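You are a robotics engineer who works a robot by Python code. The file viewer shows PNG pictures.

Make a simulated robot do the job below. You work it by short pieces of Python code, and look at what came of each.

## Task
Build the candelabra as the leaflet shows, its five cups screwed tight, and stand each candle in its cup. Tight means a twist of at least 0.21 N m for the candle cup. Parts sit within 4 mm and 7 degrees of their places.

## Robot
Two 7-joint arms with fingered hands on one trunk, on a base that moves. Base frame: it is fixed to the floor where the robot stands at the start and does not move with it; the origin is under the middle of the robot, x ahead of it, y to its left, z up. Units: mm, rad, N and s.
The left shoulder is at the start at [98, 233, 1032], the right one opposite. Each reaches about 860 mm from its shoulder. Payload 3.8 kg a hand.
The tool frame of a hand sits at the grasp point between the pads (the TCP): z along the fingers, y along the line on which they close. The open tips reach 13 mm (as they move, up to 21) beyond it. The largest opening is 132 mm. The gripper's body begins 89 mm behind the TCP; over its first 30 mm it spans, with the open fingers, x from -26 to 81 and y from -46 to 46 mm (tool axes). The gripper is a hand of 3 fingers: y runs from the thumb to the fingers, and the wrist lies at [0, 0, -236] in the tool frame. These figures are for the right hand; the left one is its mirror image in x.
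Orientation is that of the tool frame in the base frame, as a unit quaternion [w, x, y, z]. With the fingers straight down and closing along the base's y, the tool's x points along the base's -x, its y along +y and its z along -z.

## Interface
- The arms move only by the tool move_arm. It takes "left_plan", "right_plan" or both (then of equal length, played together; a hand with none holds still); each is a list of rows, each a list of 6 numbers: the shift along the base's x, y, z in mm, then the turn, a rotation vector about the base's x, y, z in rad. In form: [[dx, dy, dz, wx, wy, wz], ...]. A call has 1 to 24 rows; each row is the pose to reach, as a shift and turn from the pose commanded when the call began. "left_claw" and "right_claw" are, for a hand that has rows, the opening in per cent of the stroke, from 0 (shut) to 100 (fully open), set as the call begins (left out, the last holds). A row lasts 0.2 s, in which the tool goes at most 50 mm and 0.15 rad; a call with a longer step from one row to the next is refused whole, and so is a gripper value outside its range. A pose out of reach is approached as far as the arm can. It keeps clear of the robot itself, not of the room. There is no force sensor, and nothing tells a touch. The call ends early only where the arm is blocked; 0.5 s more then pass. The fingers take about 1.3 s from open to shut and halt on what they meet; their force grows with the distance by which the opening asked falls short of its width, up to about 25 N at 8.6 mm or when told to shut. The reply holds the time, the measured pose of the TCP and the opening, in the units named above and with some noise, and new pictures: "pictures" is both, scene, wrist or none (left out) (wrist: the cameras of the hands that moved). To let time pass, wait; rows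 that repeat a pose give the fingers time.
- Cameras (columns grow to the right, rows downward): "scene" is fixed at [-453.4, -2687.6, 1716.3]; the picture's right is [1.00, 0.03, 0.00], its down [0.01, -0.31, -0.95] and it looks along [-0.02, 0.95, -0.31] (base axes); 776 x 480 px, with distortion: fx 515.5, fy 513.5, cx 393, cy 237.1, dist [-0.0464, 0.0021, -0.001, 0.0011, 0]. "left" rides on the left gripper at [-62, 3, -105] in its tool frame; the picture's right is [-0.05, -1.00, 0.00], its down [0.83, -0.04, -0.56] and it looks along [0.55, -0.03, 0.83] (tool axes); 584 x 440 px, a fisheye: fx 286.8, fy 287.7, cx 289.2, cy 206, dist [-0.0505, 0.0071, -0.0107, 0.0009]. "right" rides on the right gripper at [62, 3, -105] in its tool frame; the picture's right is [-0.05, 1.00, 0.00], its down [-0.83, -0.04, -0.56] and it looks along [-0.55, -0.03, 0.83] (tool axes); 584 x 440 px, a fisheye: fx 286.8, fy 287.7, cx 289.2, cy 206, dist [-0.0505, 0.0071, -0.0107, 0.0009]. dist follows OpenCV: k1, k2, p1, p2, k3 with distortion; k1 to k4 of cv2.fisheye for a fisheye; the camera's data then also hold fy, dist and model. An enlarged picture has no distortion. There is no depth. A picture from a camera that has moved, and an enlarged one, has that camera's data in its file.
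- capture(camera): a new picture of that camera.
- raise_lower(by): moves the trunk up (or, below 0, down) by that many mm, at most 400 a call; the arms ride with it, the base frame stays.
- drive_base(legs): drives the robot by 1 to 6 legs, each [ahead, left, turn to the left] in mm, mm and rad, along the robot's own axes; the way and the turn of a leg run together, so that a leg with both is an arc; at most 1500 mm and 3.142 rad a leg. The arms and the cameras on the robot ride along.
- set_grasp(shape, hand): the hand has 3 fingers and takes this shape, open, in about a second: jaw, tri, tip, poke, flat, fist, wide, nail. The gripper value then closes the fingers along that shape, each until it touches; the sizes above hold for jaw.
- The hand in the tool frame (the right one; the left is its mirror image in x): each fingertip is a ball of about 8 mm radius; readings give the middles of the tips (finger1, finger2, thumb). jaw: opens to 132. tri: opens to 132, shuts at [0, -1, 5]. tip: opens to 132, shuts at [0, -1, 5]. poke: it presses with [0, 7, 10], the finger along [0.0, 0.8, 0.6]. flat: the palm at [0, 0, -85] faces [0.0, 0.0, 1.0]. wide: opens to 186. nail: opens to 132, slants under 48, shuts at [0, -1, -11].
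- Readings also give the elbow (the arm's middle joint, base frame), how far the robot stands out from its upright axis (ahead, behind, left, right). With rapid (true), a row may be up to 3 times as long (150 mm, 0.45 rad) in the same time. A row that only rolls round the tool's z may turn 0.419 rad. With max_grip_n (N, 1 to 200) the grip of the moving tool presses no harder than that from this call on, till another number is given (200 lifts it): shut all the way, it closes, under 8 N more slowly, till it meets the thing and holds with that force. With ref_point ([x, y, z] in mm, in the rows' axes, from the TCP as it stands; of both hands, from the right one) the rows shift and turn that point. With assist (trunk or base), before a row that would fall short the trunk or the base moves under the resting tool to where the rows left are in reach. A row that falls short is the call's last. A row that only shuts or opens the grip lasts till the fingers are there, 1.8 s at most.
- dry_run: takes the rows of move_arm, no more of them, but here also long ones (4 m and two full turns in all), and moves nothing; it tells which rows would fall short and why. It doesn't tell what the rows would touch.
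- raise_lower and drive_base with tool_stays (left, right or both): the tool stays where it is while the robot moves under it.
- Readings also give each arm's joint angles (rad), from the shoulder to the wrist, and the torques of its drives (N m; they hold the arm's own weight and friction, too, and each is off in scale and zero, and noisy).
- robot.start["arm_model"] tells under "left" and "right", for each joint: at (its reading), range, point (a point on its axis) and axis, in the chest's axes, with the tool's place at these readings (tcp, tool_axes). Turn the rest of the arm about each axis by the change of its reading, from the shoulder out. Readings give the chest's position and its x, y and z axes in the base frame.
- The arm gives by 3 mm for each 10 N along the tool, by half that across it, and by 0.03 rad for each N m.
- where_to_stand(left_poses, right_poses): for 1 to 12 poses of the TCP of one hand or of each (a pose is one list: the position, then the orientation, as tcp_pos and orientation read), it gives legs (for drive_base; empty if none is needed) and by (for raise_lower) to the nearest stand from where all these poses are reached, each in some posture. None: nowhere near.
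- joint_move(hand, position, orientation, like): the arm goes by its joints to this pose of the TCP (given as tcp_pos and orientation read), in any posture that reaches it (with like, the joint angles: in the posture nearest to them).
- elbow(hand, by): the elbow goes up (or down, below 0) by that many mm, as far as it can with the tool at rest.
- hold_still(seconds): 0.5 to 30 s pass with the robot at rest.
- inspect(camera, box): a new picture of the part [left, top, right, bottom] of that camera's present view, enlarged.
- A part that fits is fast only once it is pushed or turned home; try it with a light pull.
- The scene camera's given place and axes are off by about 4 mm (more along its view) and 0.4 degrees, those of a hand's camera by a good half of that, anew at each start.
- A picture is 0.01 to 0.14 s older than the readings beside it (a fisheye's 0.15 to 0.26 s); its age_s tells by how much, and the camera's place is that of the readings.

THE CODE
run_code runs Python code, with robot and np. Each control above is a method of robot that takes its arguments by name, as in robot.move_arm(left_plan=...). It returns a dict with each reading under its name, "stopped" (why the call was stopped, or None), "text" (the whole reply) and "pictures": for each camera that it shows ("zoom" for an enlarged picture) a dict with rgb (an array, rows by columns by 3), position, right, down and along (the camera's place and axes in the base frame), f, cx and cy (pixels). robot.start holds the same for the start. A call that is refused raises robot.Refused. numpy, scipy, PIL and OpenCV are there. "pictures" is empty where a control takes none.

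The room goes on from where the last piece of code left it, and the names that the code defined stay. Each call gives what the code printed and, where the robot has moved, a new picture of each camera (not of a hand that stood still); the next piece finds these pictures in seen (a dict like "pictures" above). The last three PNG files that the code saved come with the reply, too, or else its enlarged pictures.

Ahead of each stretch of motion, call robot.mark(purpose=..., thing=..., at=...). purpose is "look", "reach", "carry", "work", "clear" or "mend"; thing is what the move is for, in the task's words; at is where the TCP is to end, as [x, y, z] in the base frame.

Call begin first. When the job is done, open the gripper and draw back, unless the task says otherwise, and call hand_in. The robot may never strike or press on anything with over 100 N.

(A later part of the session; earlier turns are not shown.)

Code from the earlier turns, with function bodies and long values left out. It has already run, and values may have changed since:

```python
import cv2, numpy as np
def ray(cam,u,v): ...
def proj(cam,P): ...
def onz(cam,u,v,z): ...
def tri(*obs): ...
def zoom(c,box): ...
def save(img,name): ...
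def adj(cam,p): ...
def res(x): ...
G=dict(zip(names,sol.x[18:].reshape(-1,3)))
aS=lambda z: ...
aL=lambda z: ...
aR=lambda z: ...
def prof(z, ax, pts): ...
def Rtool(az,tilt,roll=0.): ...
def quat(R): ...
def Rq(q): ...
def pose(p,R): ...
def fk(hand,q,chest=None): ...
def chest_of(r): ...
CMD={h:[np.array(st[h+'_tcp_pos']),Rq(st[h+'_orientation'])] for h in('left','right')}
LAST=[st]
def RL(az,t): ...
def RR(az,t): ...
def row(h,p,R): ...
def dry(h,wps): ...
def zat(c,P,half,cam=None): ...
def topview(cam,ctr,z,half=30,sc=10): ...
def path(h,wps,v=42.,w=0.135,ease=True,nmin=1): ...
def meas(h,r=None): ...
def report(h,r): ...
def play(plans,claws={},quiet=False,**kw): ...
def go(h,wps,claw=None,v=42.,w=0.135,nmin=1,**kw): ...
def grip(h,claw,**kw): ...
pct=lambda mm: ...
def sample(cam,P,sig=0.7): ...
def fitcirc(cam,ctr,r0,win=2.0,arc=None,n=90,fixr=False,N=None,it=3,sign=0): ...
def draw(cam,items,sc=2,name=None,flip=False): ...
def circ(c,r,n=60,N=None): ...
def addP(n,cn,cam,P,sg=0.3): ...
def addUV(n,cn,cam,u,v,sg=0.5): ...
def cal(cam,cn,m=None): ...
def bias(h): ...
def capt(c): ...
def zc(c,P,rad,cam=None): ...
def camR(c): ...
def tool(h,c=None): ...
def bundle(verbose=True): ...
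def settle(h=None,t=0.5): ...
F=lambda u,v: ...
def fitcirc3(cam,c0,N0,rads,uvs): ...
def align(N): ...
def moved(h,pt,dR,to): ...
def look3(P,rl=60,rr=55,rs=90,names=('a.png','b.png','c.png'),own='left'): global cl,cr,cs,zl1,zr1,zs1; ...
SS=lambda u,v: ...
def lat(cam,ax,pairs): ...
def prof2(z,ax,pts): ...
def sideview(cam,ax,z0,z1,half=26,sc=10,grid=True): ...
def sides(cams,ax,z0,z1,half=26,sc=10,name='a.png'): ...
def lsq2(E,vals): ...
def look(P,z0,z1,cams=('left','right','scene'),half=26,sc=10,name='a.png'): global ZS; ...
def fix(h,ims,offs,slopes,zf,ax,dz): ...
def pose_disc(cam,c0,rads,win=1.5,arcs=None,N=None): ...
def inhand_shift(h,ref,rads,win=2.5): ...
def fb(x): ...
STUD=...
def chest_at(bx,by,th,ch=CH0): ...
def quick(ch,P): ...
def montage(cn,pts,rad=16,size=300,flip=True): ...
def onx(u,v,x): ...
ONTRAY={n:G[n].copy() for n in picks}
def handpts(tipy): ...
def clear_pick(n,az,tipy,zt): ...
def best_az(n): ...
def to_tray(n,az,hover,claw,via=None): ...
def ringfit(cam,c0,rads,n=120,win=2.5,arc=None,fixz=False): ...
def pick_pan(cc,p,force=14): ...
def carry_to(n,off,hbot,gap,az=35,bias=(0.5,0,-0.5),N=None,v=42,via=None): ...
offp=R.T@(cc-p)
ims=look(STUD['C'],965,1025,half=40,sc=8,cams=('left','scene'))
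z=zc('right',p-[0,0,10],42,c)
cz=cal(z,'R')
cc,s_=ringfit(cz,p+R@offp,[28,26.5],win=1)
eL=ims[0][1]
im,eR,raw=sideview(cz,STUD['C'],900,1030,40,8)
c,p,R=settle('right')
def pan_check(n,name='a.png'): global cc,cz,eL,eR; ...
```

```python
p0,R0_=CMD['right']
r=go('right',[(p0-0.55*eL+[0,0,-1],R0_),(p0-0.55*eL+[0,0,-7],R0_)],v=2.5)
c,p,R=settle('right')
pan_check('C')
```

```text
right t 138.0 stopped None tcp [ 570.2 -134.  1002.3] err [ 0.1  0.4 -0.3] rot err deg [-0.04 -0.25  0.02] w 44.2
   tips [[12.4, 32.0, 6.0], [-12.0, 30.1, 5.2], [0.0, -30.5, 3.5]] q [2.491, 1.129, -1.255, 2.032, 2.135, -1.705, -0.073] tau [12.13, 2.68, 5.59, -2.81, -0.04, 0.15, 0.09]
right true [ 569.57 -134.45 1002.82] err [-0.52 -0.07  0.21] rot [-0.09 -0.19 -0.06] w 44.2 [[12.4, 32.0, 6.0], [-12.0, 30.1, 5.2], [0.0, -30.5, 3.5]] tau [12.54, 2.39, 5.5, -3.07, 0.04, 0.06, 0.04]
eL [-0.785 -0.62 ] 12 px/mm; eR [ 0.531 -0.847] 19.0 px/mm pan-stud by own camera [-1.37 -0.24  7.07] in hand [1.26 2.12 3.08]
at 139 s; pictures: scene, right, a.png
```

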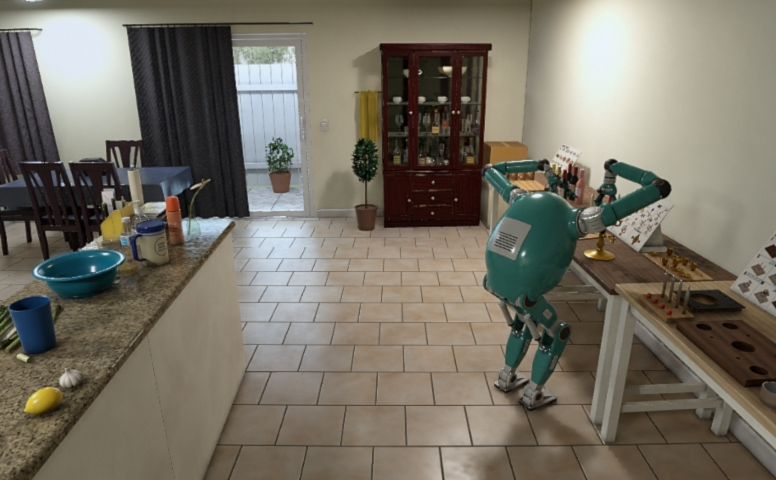

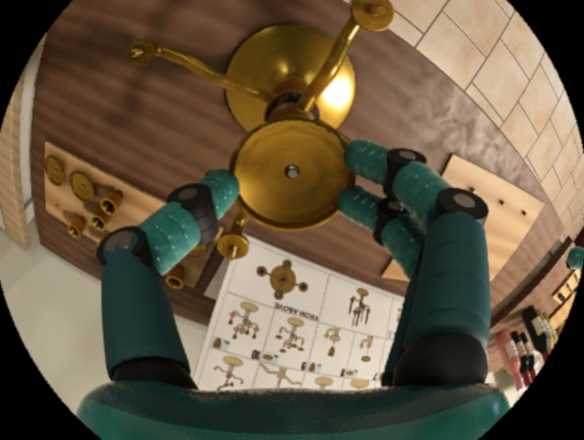

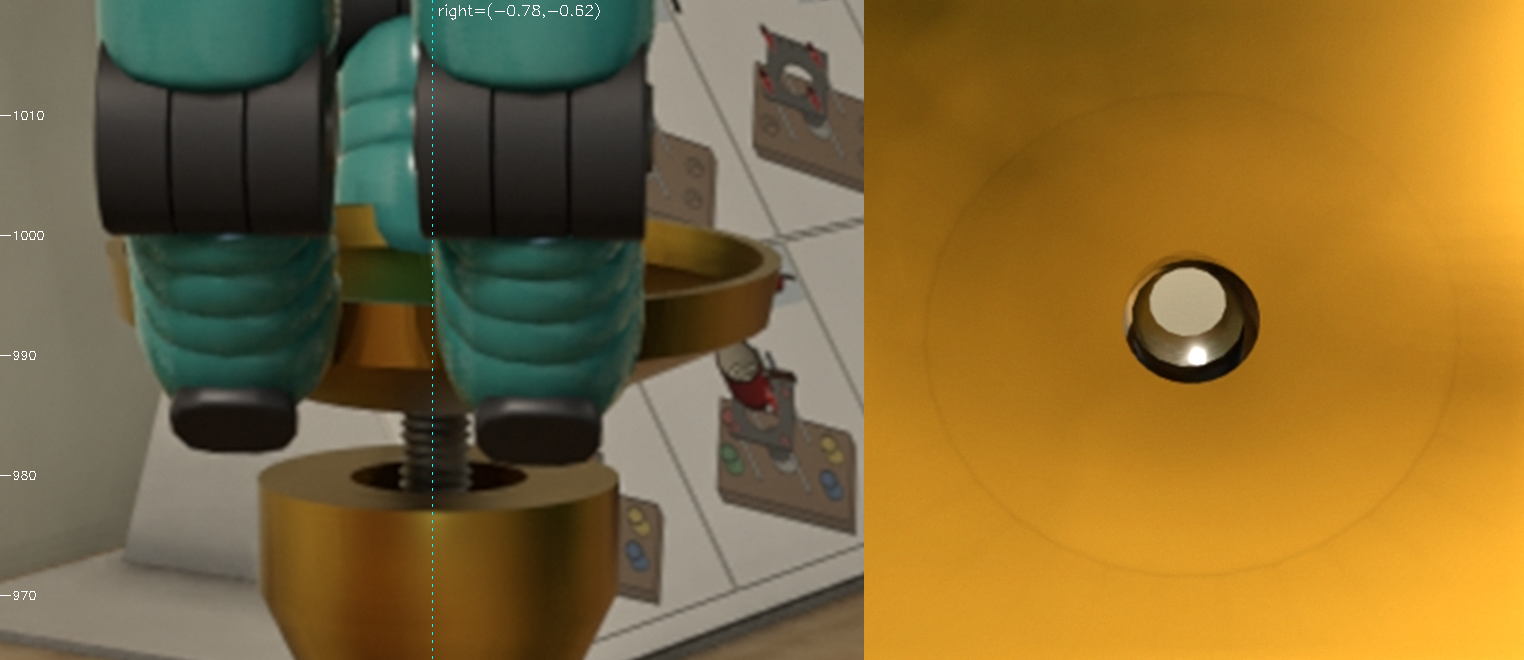

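```python
p0,R0_=CMD['right']
r=go('right',[(p0-0.3*eL+[0,0,-6.9],R0_)],v=3.5)
robot.mark(purpose='clear',thing='drip pan',at=[600,-150,1050])
r=grip('right',pct(66))
zl=cal(zc('left',STUD['C'],40),'L'); save(sideview(zl,STUD['C'],960,1015,36,12)[0],'b.png')
p0,R0_=CMD['right']
az=best_az('cup1')[0]; print(az)
robot.mark(purpose='reach',thing='candle cup',at=[float(G['cup1'][0]),float(G['cup1'][1]),799])
r=to_tray('cup1',az,836,48,via=[(p0+[0,0,25],R0_),(p0+[50,-40,40],R0_)])
c,p,R=settle('right')
z=zc('right',G['cup1'],30,c); cz=cal(z,'R')
cc,s_=ringfit(cz,G['cup1'],[16.0],win=3); print(cc,s_,G['cup1'],fitcirc(cz,cc,11.5,1.5)[:3])
draw(cz,[(circ(cc,16),(255,0,0))],name='a.png',flip=True,sc=1)
```

```text
right t 139.6 stopped None tcp [ 571.1 -133.   995.2] err [ 0.8  1.2 -0.5] rot err deg [ 0.03 -0.11 -0.09] w 44.1
   tips [[12.4, 32.0, 6.0], [-12.0, 30.1, 5.2], [0.0, -30.5, 3.5]] q [2.478, 1.127, -1.26, 2.042, 2.121, -1.693, -0.068] tau [12.3, 1.77, 5.67, -2.88, 0.02, 0.12, 0.06]
right t 140.7 stopped None tcp [ 571.  -132.9  995.4] err [ 0.7  1.3 -0.3] rot err deg [ 0.03 -0.11  0.02] w 65.8
   tips [[12.4, 42.4, 5.9], [-12.2, 40.4, 6.3], [0.1, -42.2, 4.3]] q [2.48, 1.127, -1.258, 2.042, 2.122, -1.695, -0.068] tau [12.55, 2.15, 5.68, -2.76, 0.06, 0.09, 0.08]
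25
right t 143.6 stopped None tcp [ 838.5 -291.1  834.1] err [-1.1 -0.3 -1.9] rot err deg [0.31 0.19 0.41] w 47.1
   tips [[11.2, 32.7, 5.4], [-11.3, 31.9, 5.3], [-0.5, -33.0, 3.7]] q [2.012, 1.611, -1.459, 1.735, 1.78, -1.466, -0.852] tau [11.38, 5.06, 6.86, -1.28, -0.03, 0.06, 0.15]
right true [ 837.98 -292.5   835.1 ] err [-1.67 -1.75 -0.9 ] rot [0.29 0.02 0.28] w 47.1 [[11.2, 32.7, 5.4], [-11.3, 31.9, 5.3], [-0.5, -33.0, 3.7]] tau [11.6, 4.85, 6.83, -1.21, 0.04, 0.04, 0.08]
[ 837.801 -290.476  804.725] 0.6461097697169736 [ 839.143 -289.665  805.972] (array([ 837.826, -290.455,  804.725]), np.float64(12.455458967403247), 0.02463304345687778)
at 144 s; pictures: scene, right, b.png, a.png
```

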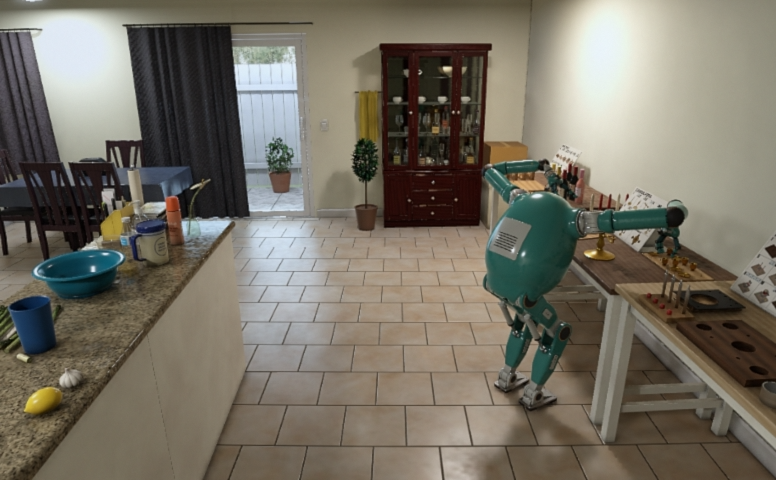

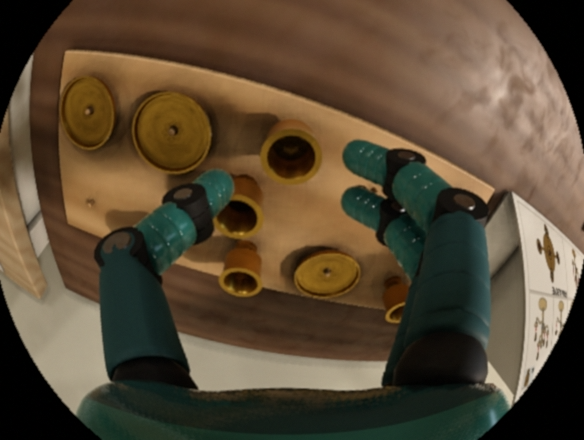

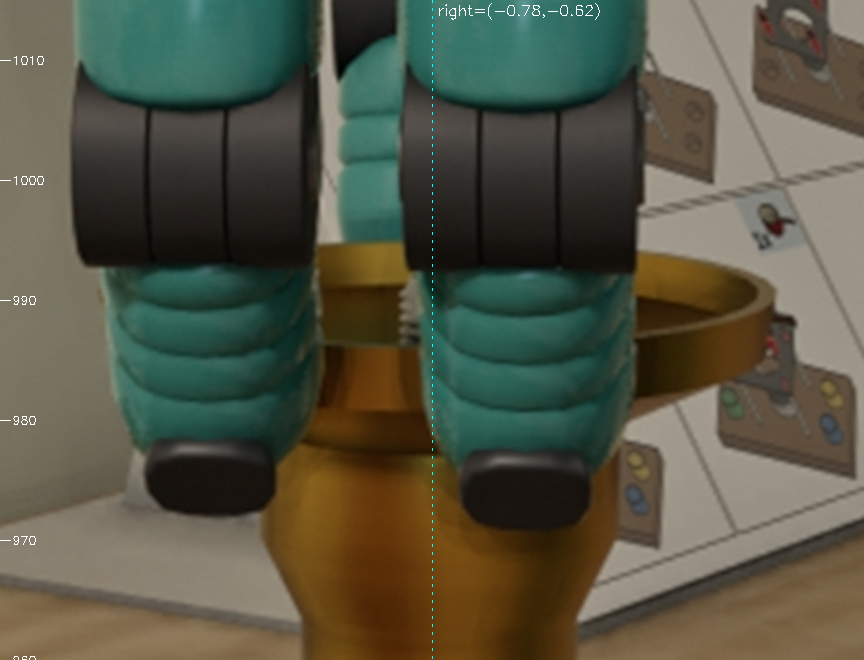

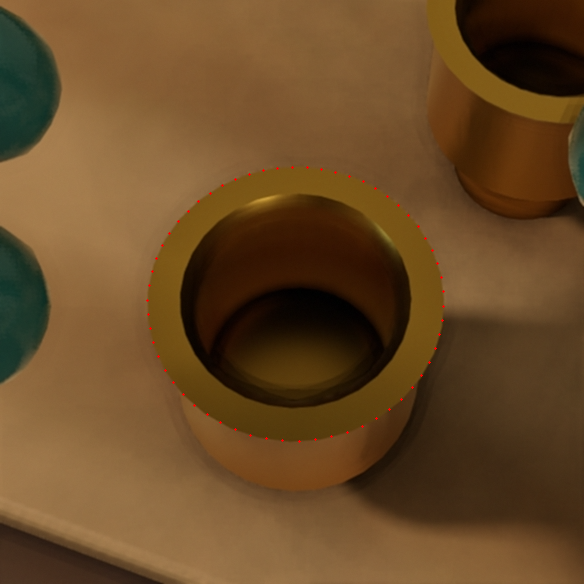

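```python
def pick_cup(cc,p,w=14):
    Rg=CMD['right'][1]
    tgt=np.array([cc[0],cc[1],cc[2]-8])-Rg@np.array([0.8,2.4,0]); mv=tgt-p; print('move',mv)
    go('right',[(CMD['right'][0]+mv,Rg)],v=15)
    grip('right',pct(w),max_grip_n=200)
pick_cup(cc,p)
robot.mark(purpose='carry',thing='candle cup',at=[569,-134,1020])
r=go('right',[(CMD['right'][0]+[0,0,22],CMD['right'][1])],v=11)
c,p,R=settle('right')
def cup_inhand(name=None,guess=(0.8,2.4,-8)):
    c=capt('right'); p,R=tool('right',c); g=p+R@np.array(guess)
    cz=cal(zc('right',g-[0,0,6],30,c),'R')
    c0,_=ringfit(cz,g,[16.0,12.45],win=3)
    ct,N,e=pose_disc(cz,c0,[16.0,12.45],win=0.8)
    if name: draw(cz,[(circ(ct,16,60,N),(255,0,0)),(circ(ct,12.45,60,N),(255,0,0)),(circ(ct-22*N,14.3,60,N),(0,255,0))],name=name,flip=True)
    print('cup top in hand',(R.T@(ct-p)).round(2),'axis in hand',(R.T@N).round(3),'e %.3f'%e,'world',ct.round(2),N.round(3))
    return R.T@(ct-p),R.T@N
offc,Nc=cup_inhand('a.png')
```

```text
move [  1.561   0.188 -38.375]
right t 145.2 stopped None tcp [ 840.7 -290.1  795.5] err [-0.5  0.5 -2.1] rot err deg [0.31 0.19 0.29] w 47.1
   tips [[11.2, 32.7, 5.4], [-11.3, 31.9, 5.3], [-0.5, -33.0, 3.7]] q [1.937, 1.588, -1.475, 1.733, 1.742, -1.379, -0.85] tau [10.95, 5.01, 6.5, -1.1, -0.06, 0.16, 0.07]
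right t 146.4 stopped None tcp [ 840.9 -290.2  795.6] err [-0.3  0.4 -2. ] rot err deg [0.34 0.07 0.29] w 21.4
   tips [[12.3, 21.5, 4.9], [-11.6, 16.8, 3.4], [0.4, -18.8, 4.4]] q [1.937, 1.588, -1.475, 1.733, 1.742, -1.379, -0.85] tau [11.29, 5.1, 6.76, -1.2, 0.02, 0.11, 0.07]
right t 147.5 stopped None tcp [ 841.1 -290.9  818.5] err [-0.1 -0.3 -1.1] rot err deg [0.34 0.07 0.29] w 21.2
   tips [[12.3, 21.5, 4.9], [-11.6, 16.8, 3.4], [0.4, -16.6, 4.5]] q [1.967, 1.602, -1.447, 1.731, 1.761, -1.435, -0.853] tau [12.11, 5.37, 7.13, -1.56, 0.11, -0.03, 0.04]
right true [ 840.26 -292.63  819.18] err [-0.95 -2.06 -0.44] rot [0.08 0.15 0.23] w 21.2 [[12.3, 21.5, 4.9], [-11.6, 16.8, 3.4], [-0.1, -17.3, 2.9]] tau [11.45, 4.8, 6.85, -1.21, 0.0, 0.1, 0.06]
cup top in hand [  3.03   2.98 -10.02] axis in hand [ 0.021  0.027 -0.999] e 0.045 world [ 836.27 -291.23  829.21] [-0.028  0.014  1.   ]
at 148 s; pictures: scene, right, a.png
```

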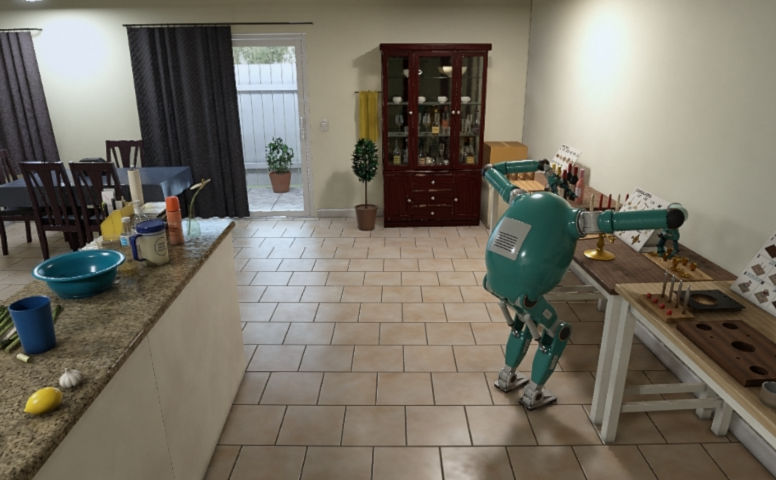

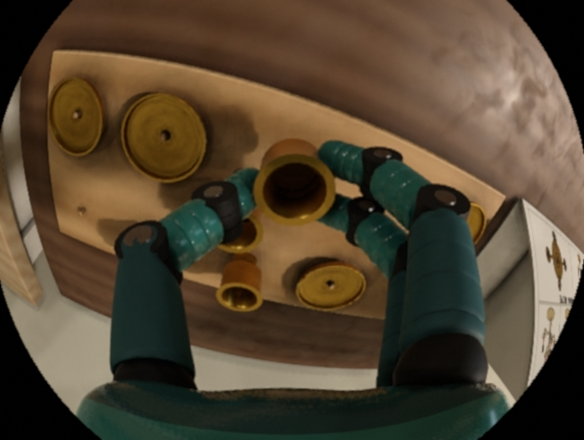

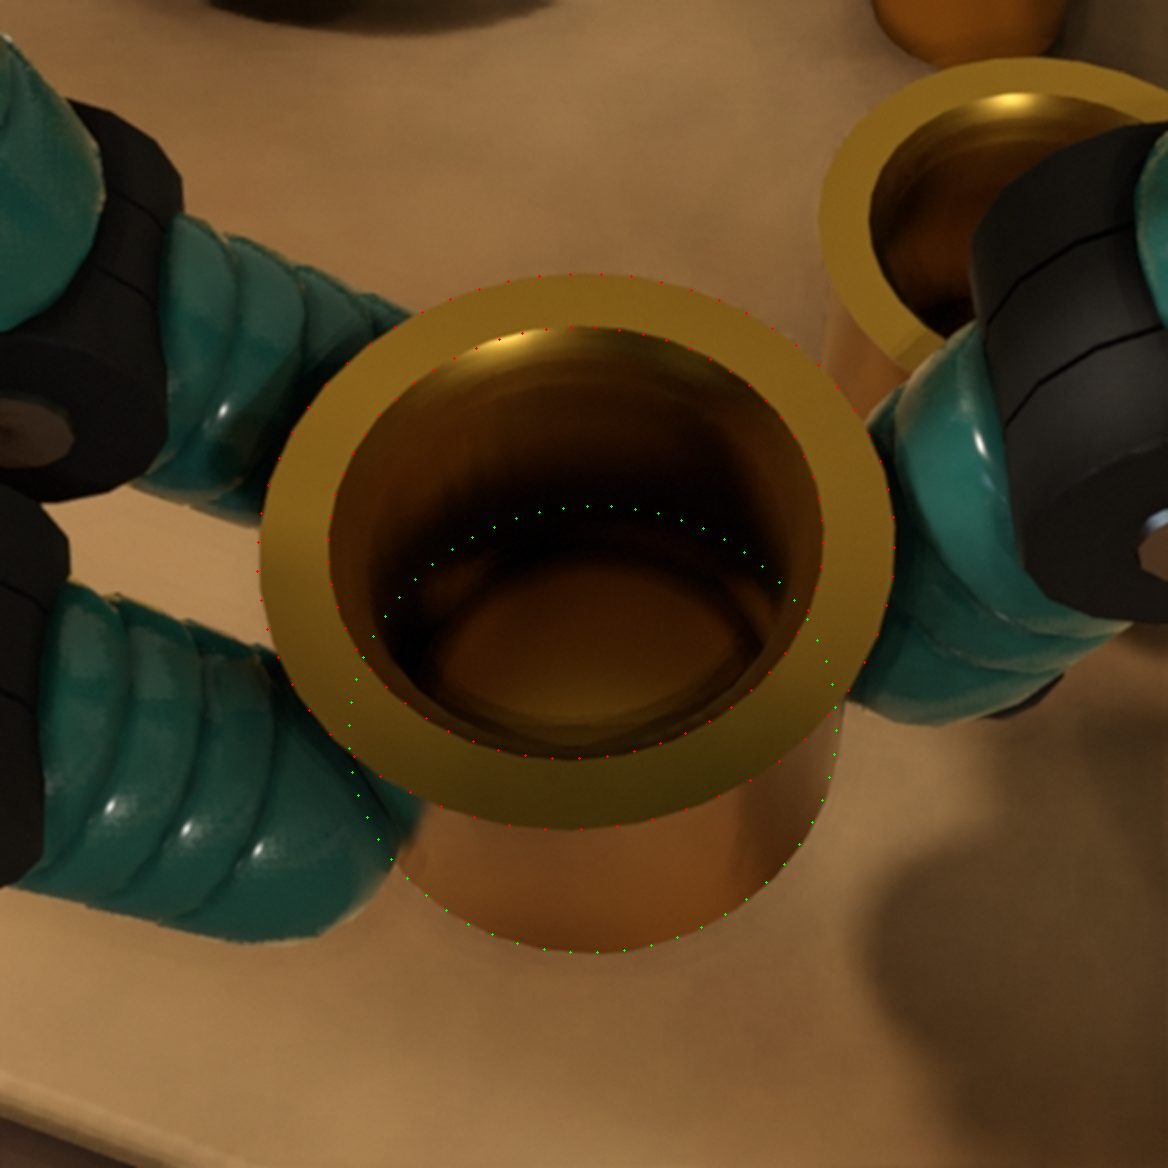

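```python
del ONTRAY['cup1']
r=carry_to('C',offc-38*Nc,0,5,N=Nc,v=40,bias=(1.0,0.3,-0.6))
c,p,R=settle('right')
def cup_check(n,name='a.png',z0=-22,z1=50):
    global eL,eR,offc,Nc
    S=STUD[n]
    offc,Nc=cup_inhand(guess=offc); p,R=tool('right')
    zl=cal(zc('left',S+[0,0,(z0+z1)/2],42),'L'); a,eL,_=sideview(zl,S,S[2]+z0,S[2]+z1,32,12)
    cz=cal(zc('right',S,40),'R')
    foot=p+R@(offc-38*Nc)
    try:
        pc,s_=ringfit(cz,S+[0,0,-1.6],[28,26.5],win=3)
    except Exception as ex: pc=S;s_=0
    d=(S-cz['position'])[:2];d/=np.linalg.norm(d);eR=np.array([d[1],-d[0],0])
    print('pan rim',pc.round(2),'%.2f'%s_,'foot-pan',(foot-pc).round(2),'along eR %.2f along eL %.2f'%((foot-pc)@eR,(foot-pc)@eL))
    b=draw(cz,[(circ(pc,28),(255,0,0)),(circ(p+R@offc,16,60,R@Nc),(0,255,0))],sc=2,flip=True); b=cv2.resize(b,(a.shape[0],a.shape[0]),interpolation=cv2.INTER_AREA)
    save(np.hstack([a,b]),name); print('eL',eL[:2],'eR',eR[:2])
    return foot-pc
cup_check('C')
```

```text
right t 150.8 stopped None tcp [ 569.7 -132.5 1025.7] err [-1.9  1.6 -0.4] rot err deg [ 0.16  0.03 -0.2 ] w 20.8
   tips [[12.3, 21.5, 4.9], [-12.4, 14.4, 3.8], [-0.1, -17.3, 2.9]] q [2.513, 1.133, -1.229, 1.972, 2.187, -1.738, -0.098] tau [12.19, 2.57, 5.78, -2.94, 0.02, 0.21, 0.04]
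right true [ 569.92 -133.2  1026.59] err [-1.64  0.91  0.49] rot [ 0.15 -0.04 -0.21] w 21.1 [[12.3, 21.5, 4.9], [-12.4, 14.4, 3.8], [-0.2, -18.1, 3.5]] tau [12.06, 2.74, 5.52, -3.18, 0.06, 0.1, 0.04]
cup top in hand [ 2.88  2.59 -9.89] axis in hand [ 0.027  0.014 -1.   ] e 0.052 world [ 566.4  -132.83 1036.6 ] [ 0.002 -0.017  1.   ]
pan rim [ 569.25 -132.25  990.75] 0.83 foot-pan [-2.93  0.05  7.85] along eR -1.73 along eL 2.27
eL [-0.785 -0.62 ] eR [ 0.576 -0.817]
at 151 s; pictures: scene, right, a.png
```

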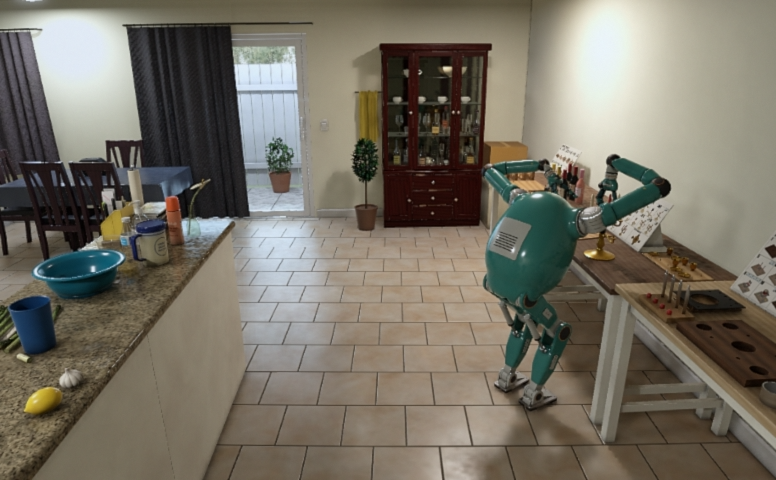

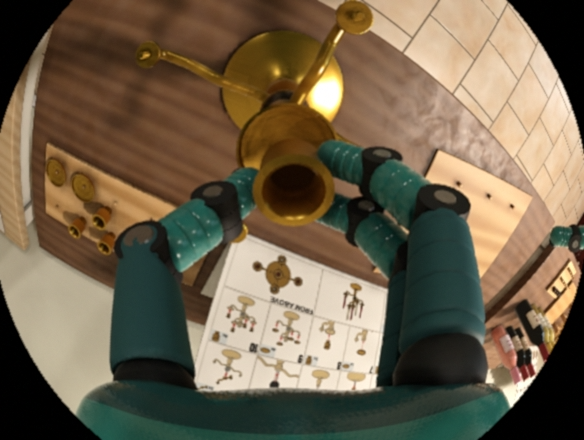

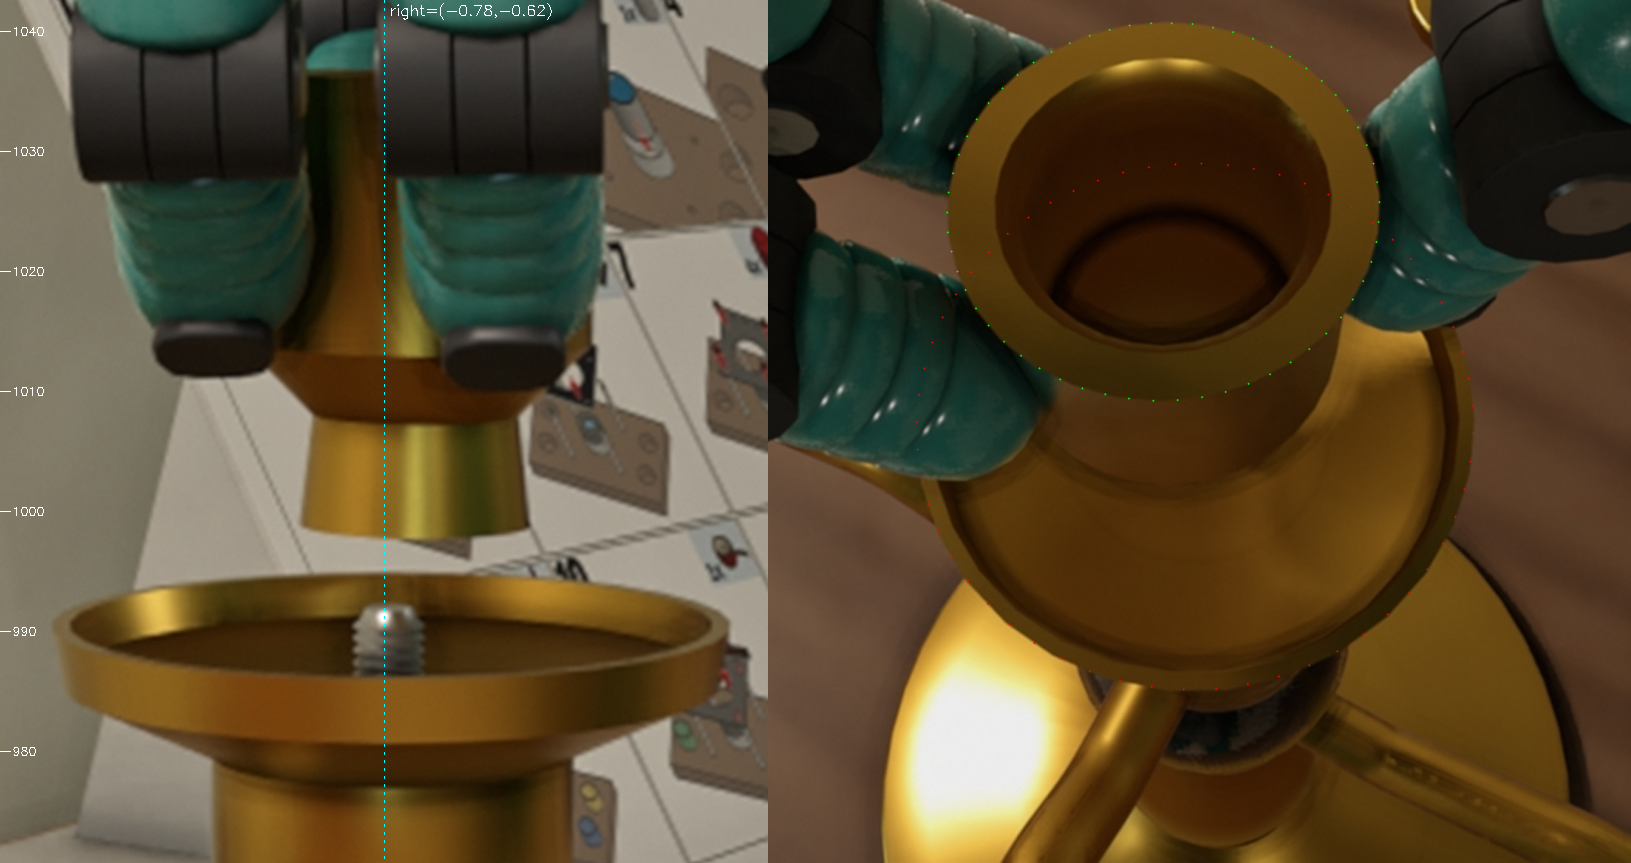

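```python
def shift_from(aL,aR):
    return np.r_[-np.linalg.solve(np.array([eL[:2],eR[:2]]),[aL,aR]),0]
p0,R0_=CMD['right']
r=go('right',[(p0+shift_from(2.2,-1.73)+[0,0,-4.3],R0_)],v=2.5)
c,p,R=settle('right')
cup_check('C')
```

```text
right t 152.5 stopped None tcp [ 576.2 -133.3 1020.8] err [ 1.8  0.9 -1. ] rot err deg [ 0.38  0.1  -0.09] w 20.5
   tips [[12.3, 21.5, 4.9], [-11.4, 15.9, 5.5], [-0.2, -18.1, 3.5]] q [2.496, 1.143, -1.23, 1.974, 2.173, -1.735, -0.113] tau [12.6, 2.41, 5.72, -2.75, 0.09, 0.16, 0.12]
right true [ 574.51 -134.44 1021.52] err [ 0.07 -0.24 -0.28] rot [ 0.17  0.17 -0.18] w 20.5 [[12.3, 21.5, 4.9], [-11.4, 15.9, 5.5], [-0.2, -18.1, 3.5]] tau [12.7, 1.55, 5.7, -3.0, 0.04, 0.13, 0.05]
cup top in hand [ 2.55  2.83 -9.89] axis in hand [ 0.002  0.024 -1.   ] e 0.040 world [ 571.16 -133.7  1031.55] [0.02  0.006 1.   ]
pan rim [ 568.05 -132.94  990.9 ] 0.89 foot-pan [ 2.35 -0.99  2.66] along eR 2.25 along eL -1.23
eL [-0.785 -0.62 ] eR [ 0.634 -0.773]
at 153 s; pictures: scene, right, a.png
```

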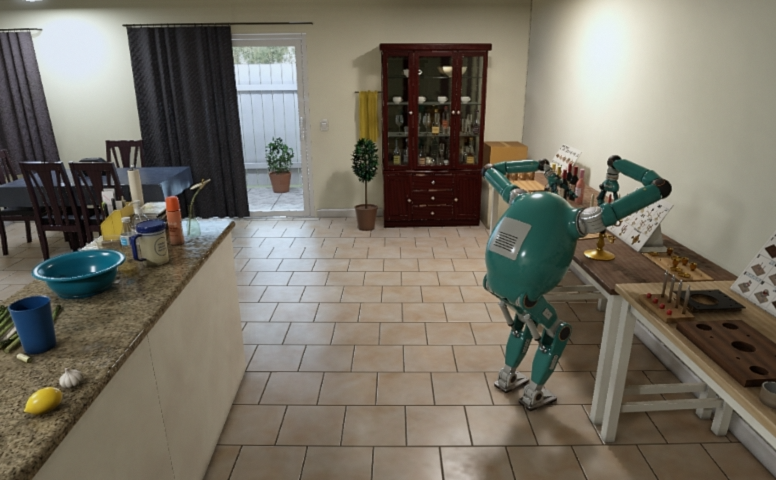

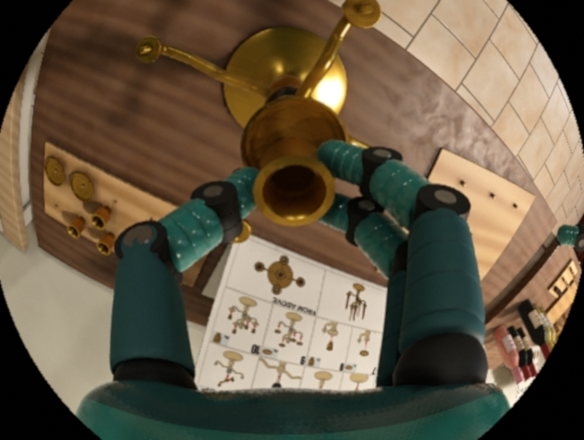

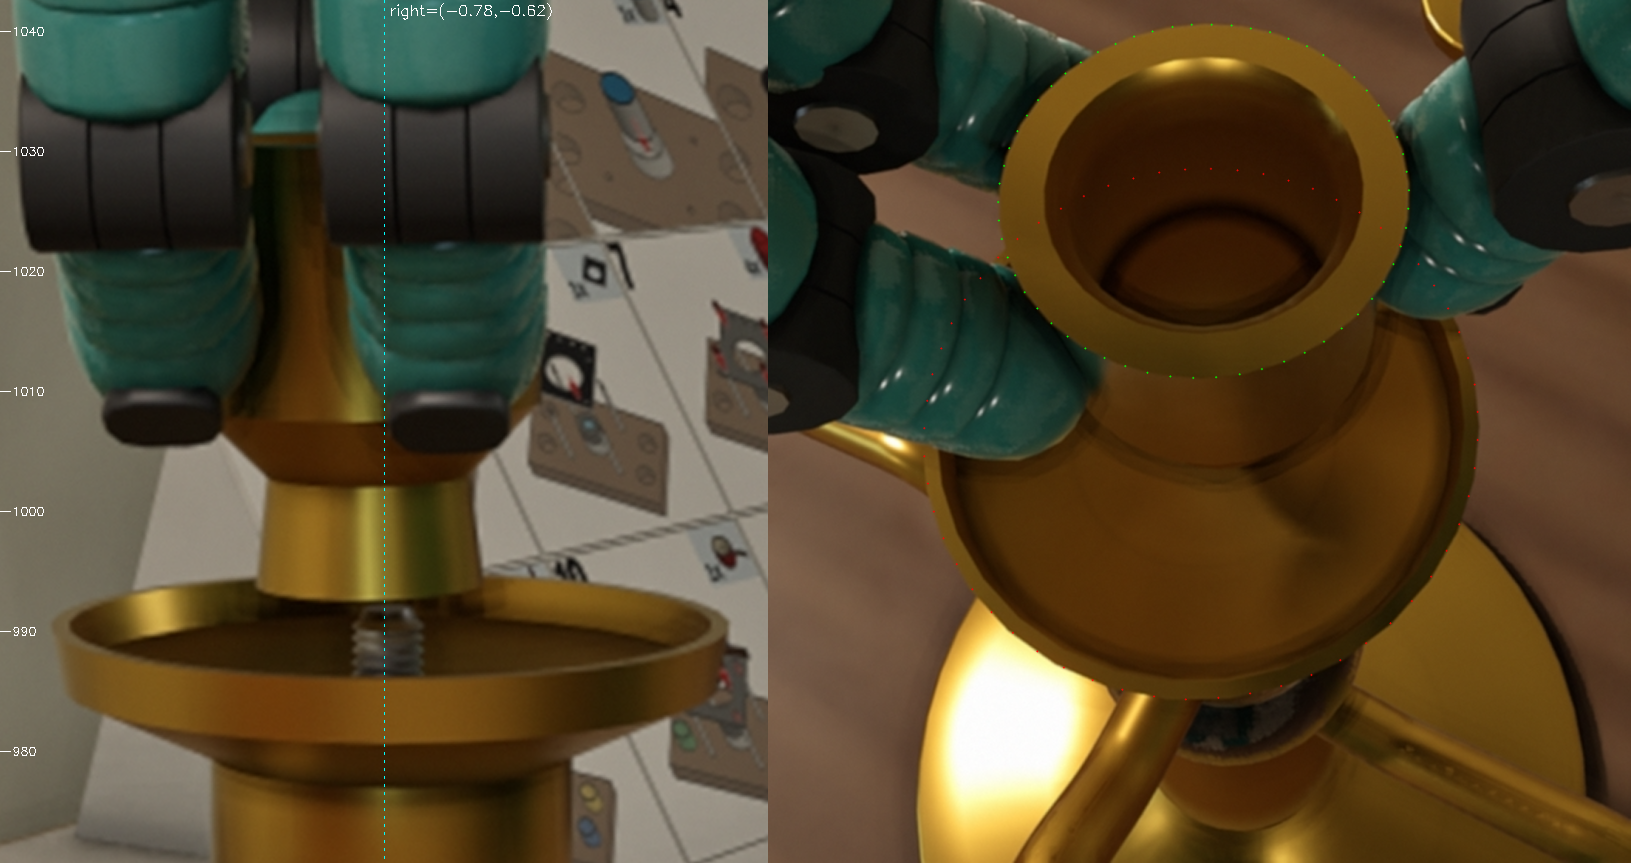

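```python
print(fk('right',[2.513,1.133,-1.229,1.972,2.187,-1.738,-0.098],chest_of(LAST[0]))[0],fk('right',LAST[0]['right_joint angles'],chest_of(LAST[0]))[0],CMD['right'][0],LAST[0]['chest position'])
p0,R0_=CMD['right']
r=go('right',[(p0+0.6*shift_from(-1.55,2.1),R0_)],v=2.5)
c,p,R=settle('right')
print(fk('right',LAST[0]['right_joint angles'],chest_of(LAST[0]))[0],CMD['right'][0],LAST[0]['chest position'])
cup_check('C')
```

```text
[ 569.929 -132.165 1025.724] [ 575.682 -132.226 1020.777] [ 574.441 -134.198 1021.804] [242.3, -242.8, 1024.5]
right t 153.6 stopped None tcp [ 573.3 -132.8 1020.7] err [ 0.4  1.  -1.1] rot err deg [0.13 0.14 0.06] w 20.3
   tips [[12.3, 21.5, 4.9], [-11.4, 15.9, 5.5], [-0.2, -18.1, 3.5]] q [2.499, 1.14, -1.229, 1.974, 2.175, -1.733, -0.108] tau [12.71, 2.64, 5.81, -2.74, 0.08, 0.09, 0.09]
right true [ 573.61 -133.48 1021.18] err [ 0.67  0.32 -0.62] rot [ 0.21  0.02 -0.2 ] w 20.5 [[12.3, 21.5, 4.9], [-11.4, 15.9, 5.5], [-0.2, -18.1, 3.5]] tau [12.18, 2.19, 5.74, -2.99, 0.06, 0.13, 0.08]
[ 573.963 -132.172 1021.051] [ 572.941 -133.799 1021.804] [242.3, -242.8, 1024.5]
cup top in hand [ 2.54  2.84 -9.91] axis in hand [ 0.004  0.025 -1.   ] e 0.048 world [ 570.23 -132.73 1031.22] [0.016 0.004 1.   ]
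pan rim [ 568.96 -132.48  990.27] 0.87 foot-pan [ 0.68 -0.42  2.95] along eR 0.75 along eL -0.27
eL [-0.785 -0.62 ] eR [ 0.613 -0.79 ]
at 154 s; pictures: scene, a.png
```

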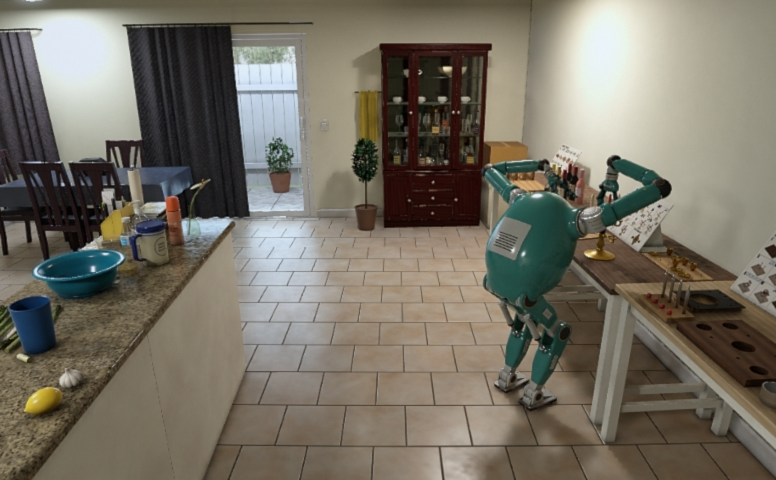

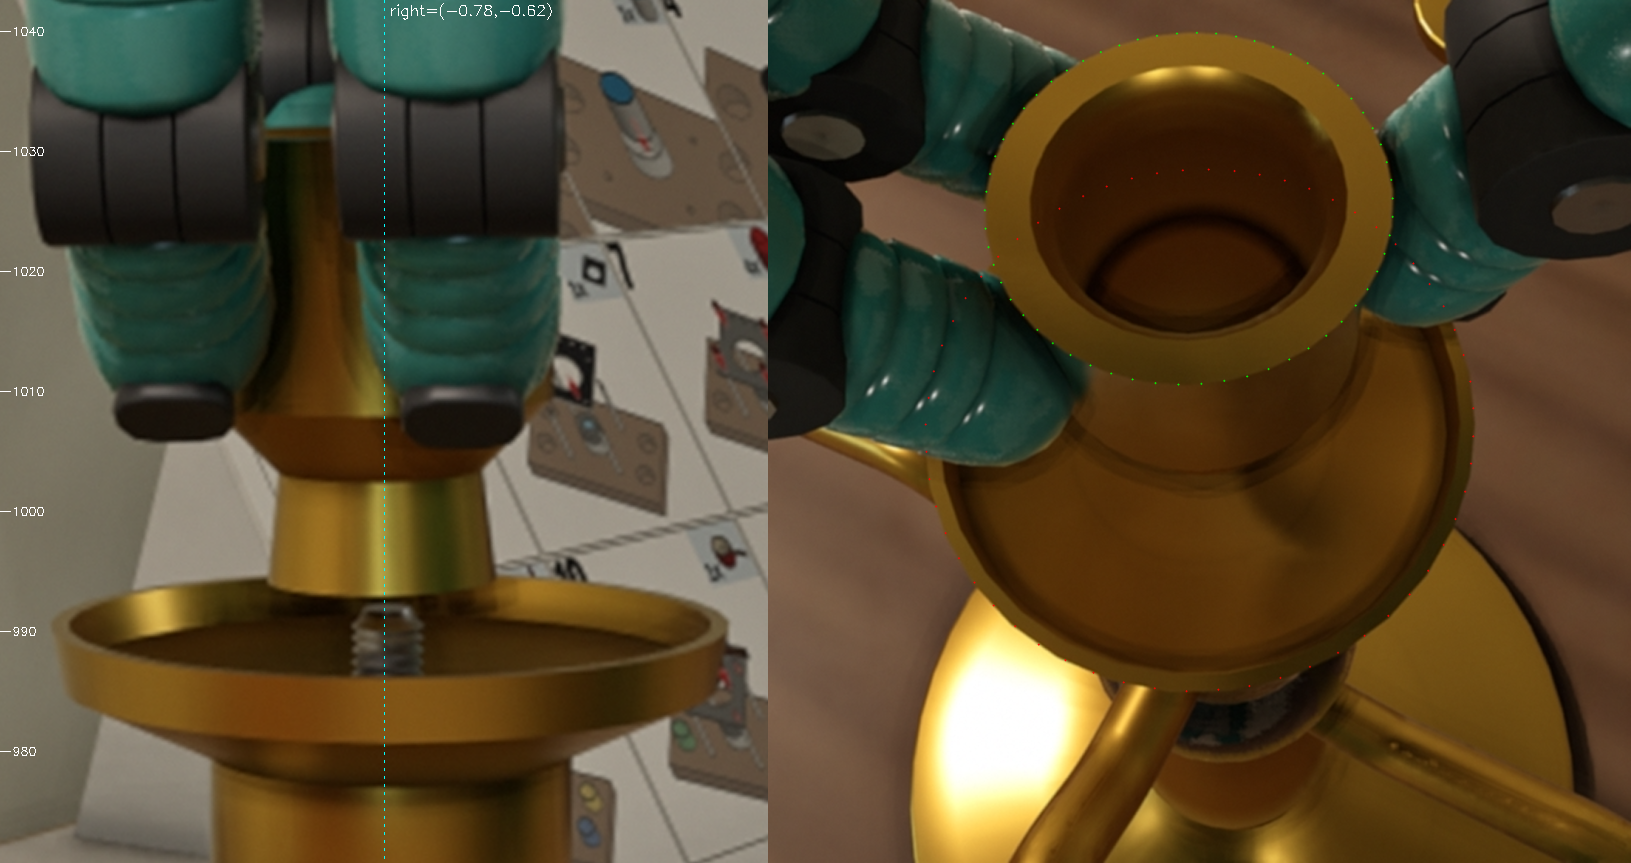

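```python
p0,R0_=CMD['right']; sft=shift_from(-0.55,0.65)
r=go('right',[(p0+sft+[0,0,-0.7],R0_),(p0+sft+[0,0,-5],R0_)],v=1.6)
c,p,R=settle('right')
cup_check('C')
```

```text
right t 155.2 stopped None tcp [ 572.7 -131.8 1017.1] err [0.6 1.8 0.3] rot err deg [ 0.13  0.14 -0.09] w 20.8
   tips [[12.3, 21.5, 4.9], [-11.4, 15.9, 5.5], [-0.2, -18.1, 3.5]] q [2.503, 1.143, -1.253, 1.99, 2.173, -1.71, -0.108] tau [12.22, 2.6, 5.84, -2.62, 0.03, 0.2, 0.14]
right true [ 572.03 -134.22 1016.85] err [-0.07 -0.59  0.05] rot [ 0.11  0.1  -0.15] w 20.8 [[12.3, 21.5, 4.9], [-11.4, 15.9, 5.5], [-0.2, -18.1, 3.5]] tau [12.25, 2.45, 5.86, -2.9, 0.12, 0.2, 0.05]
cup top in hand [ 2.54  2.51 -9.95] axis in hand [ 0.004  0.024 -1.   ] e 0.042 world [ 568.85 -133.73 1026.92] [0.018 0.006 1.   ]
pan rim [ 568.7  -133.42  990.93] 0.85 foot-pan [-0.51 -0.52 -2.  ] along eR 0.10 along eL 0.72
eL [-0.785 -0.62 ] eR [ 0.608 -0.794]
at 156 s; pictures: scene, right, a.png
```

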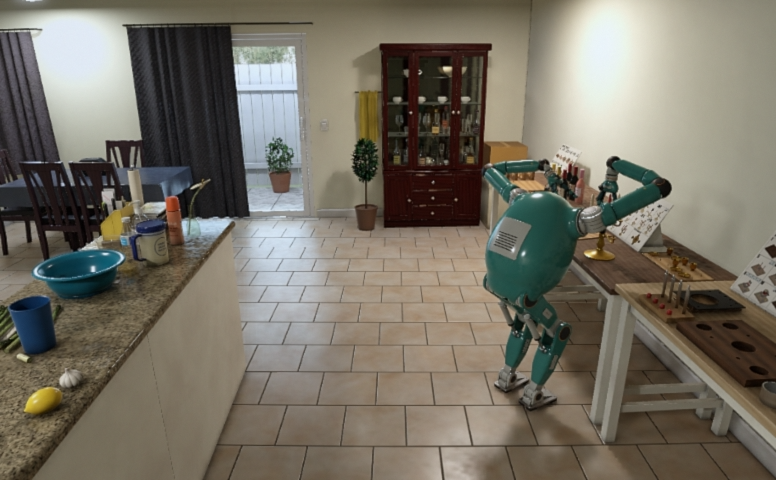

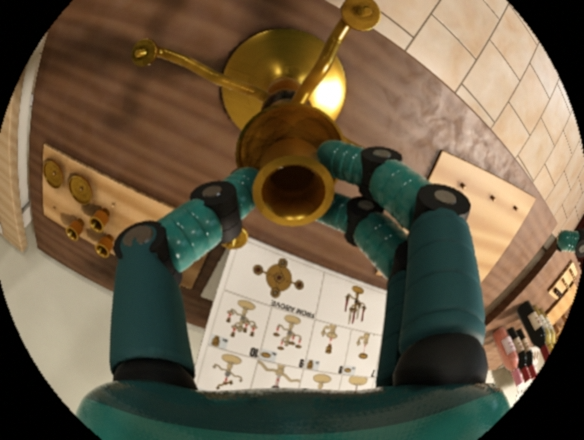

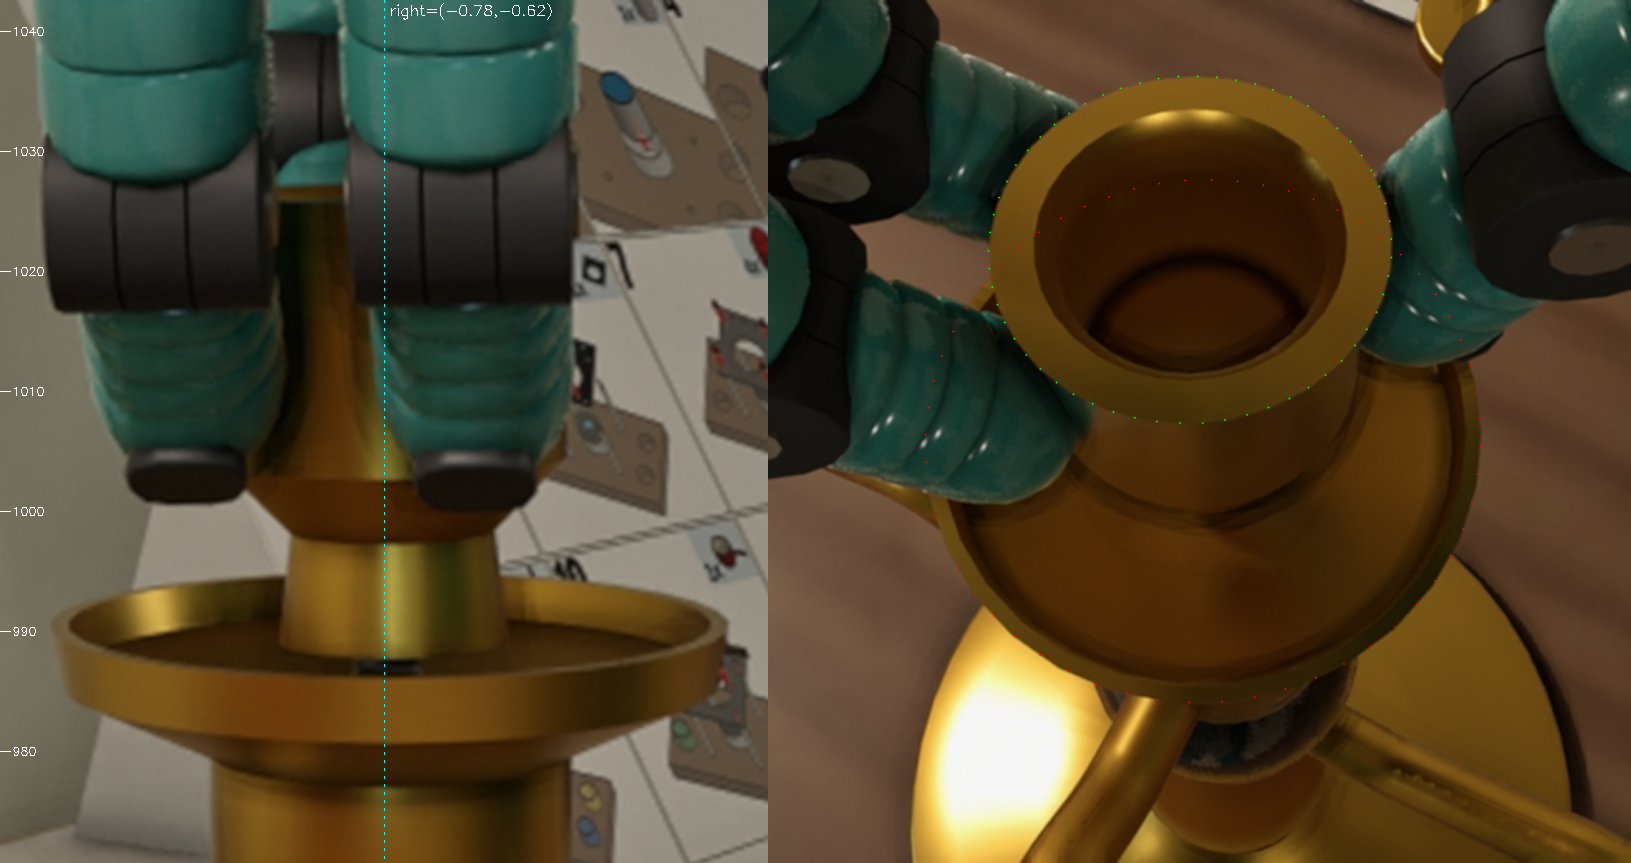

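```python
p0,R0_=CMD['right']
r=go('right',[(p0+shift_from(0.35,0)+[0,0,-4],R0_)],v=1.4)
c,p,R=settle('right')
cup_check('C')
print(r['text'])
```

```text
right t 156.9 stopped None tcp [ 572.7 -133.  1012. ] err [ 0.3  0.4 -0.8] rot err deg [ 0.16  0.03 -0.09] w 20.8
   tips [[12.3, 21.5, 4.9], [-11.4, 15.9, 5.5], [-0.2, -18.1, 3.5]] q [2.494, 1.145, -1.253, 2.0, 2.164, -1.703, -0.106] tau [11.52, 1.42, 5.15, -2.57, 0.18, 0.08, 0.05]
right true [ 571.71 -133.83 1010.97] err [-0.67 -0.42 -1.83] rot [ 0.11  0.08 -0.05] w 20.2 [[11.2, 19.9, 4.7], [-12.0, 15.3, 5.5], [-0.8, -17.7, 4.2]] tau [11.52, 1.22, 5.12, -2.46, 0.3, 0.16, 0.04]
cup top in hand [  2.84   2.61 -10.32] axis in hand [ 0.016  0.026 -1.   ] e 0.046 world [ 568.24 -133.44 1021.42] [0.006 0.001 1.   ]
pan rim [ 567.91 -132.87  989.03] 0.86 foot-pan [ 0.1  -0.59 -5.61] along eR 0.53 along eL 0.29
eL [-0.785 -0.62 ] eR [ 0.602 -0.799]
time_s: 156.9
left_tcp_pos: [419.9, 45.0, 1027.4]
left_orientation: [0.198, 0.801, -0.424, 0.373]
left_width: 131.8
left_shape: jaw
left_fingertips: [[-11.6, 74.3, 4.8], [12.0, 73.9, 4.5], [-0.3, -76.3, 4.1]]
left_joint angles: [2.154, 1.913, -1.18, 2.281, -0.522, 1.031, 0.794]
left_joint torques: [5.29, 1.07, 4.12, 0.5, 0.61, -0.82, -0.33]
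left_elbow: [32.1, 262.1, 1127.3]
right_tcp_pos: [572.7, -133.0, 1012.0]
right_orientation: [-0.014, -0.3, 0.954, 0.011]
right_width: 20.8
right_shape: jaw
right_fingertips: [[12.3, 21.5, 4.9], [-11.4, 15.9, 5.5], [-0.2, -18.1, 3.5]]
right_joint angles: [2.494, 1.145, -1.253, 2.0, 2.164, -1.703, -0.106]
right_joint torques: [11.52, 1.42, 5.15, -2.57, 0.18, 0.08, 0.05]
right_elbow: [698.1, -404.4, 1185.2]
right joints allow a turn about the tool's z of: [3.316, -2.967]
trunk travel left (down, up): [-324.0, 157.0]
robot x, y, heading: [197.8, -271.8, 0.587]
stands out: [447.0, 283.0, 611.0, 451.0]
chest position: [240.7, -243.9, 1026.1]
chest axes: [[0.7121, 0.4793, -0.5131], [-0.5584, 0.8296, 0.0], [0.4256, 0.2865, 0.8583]]
at 157 s; pictures: scene, right, a.png
```

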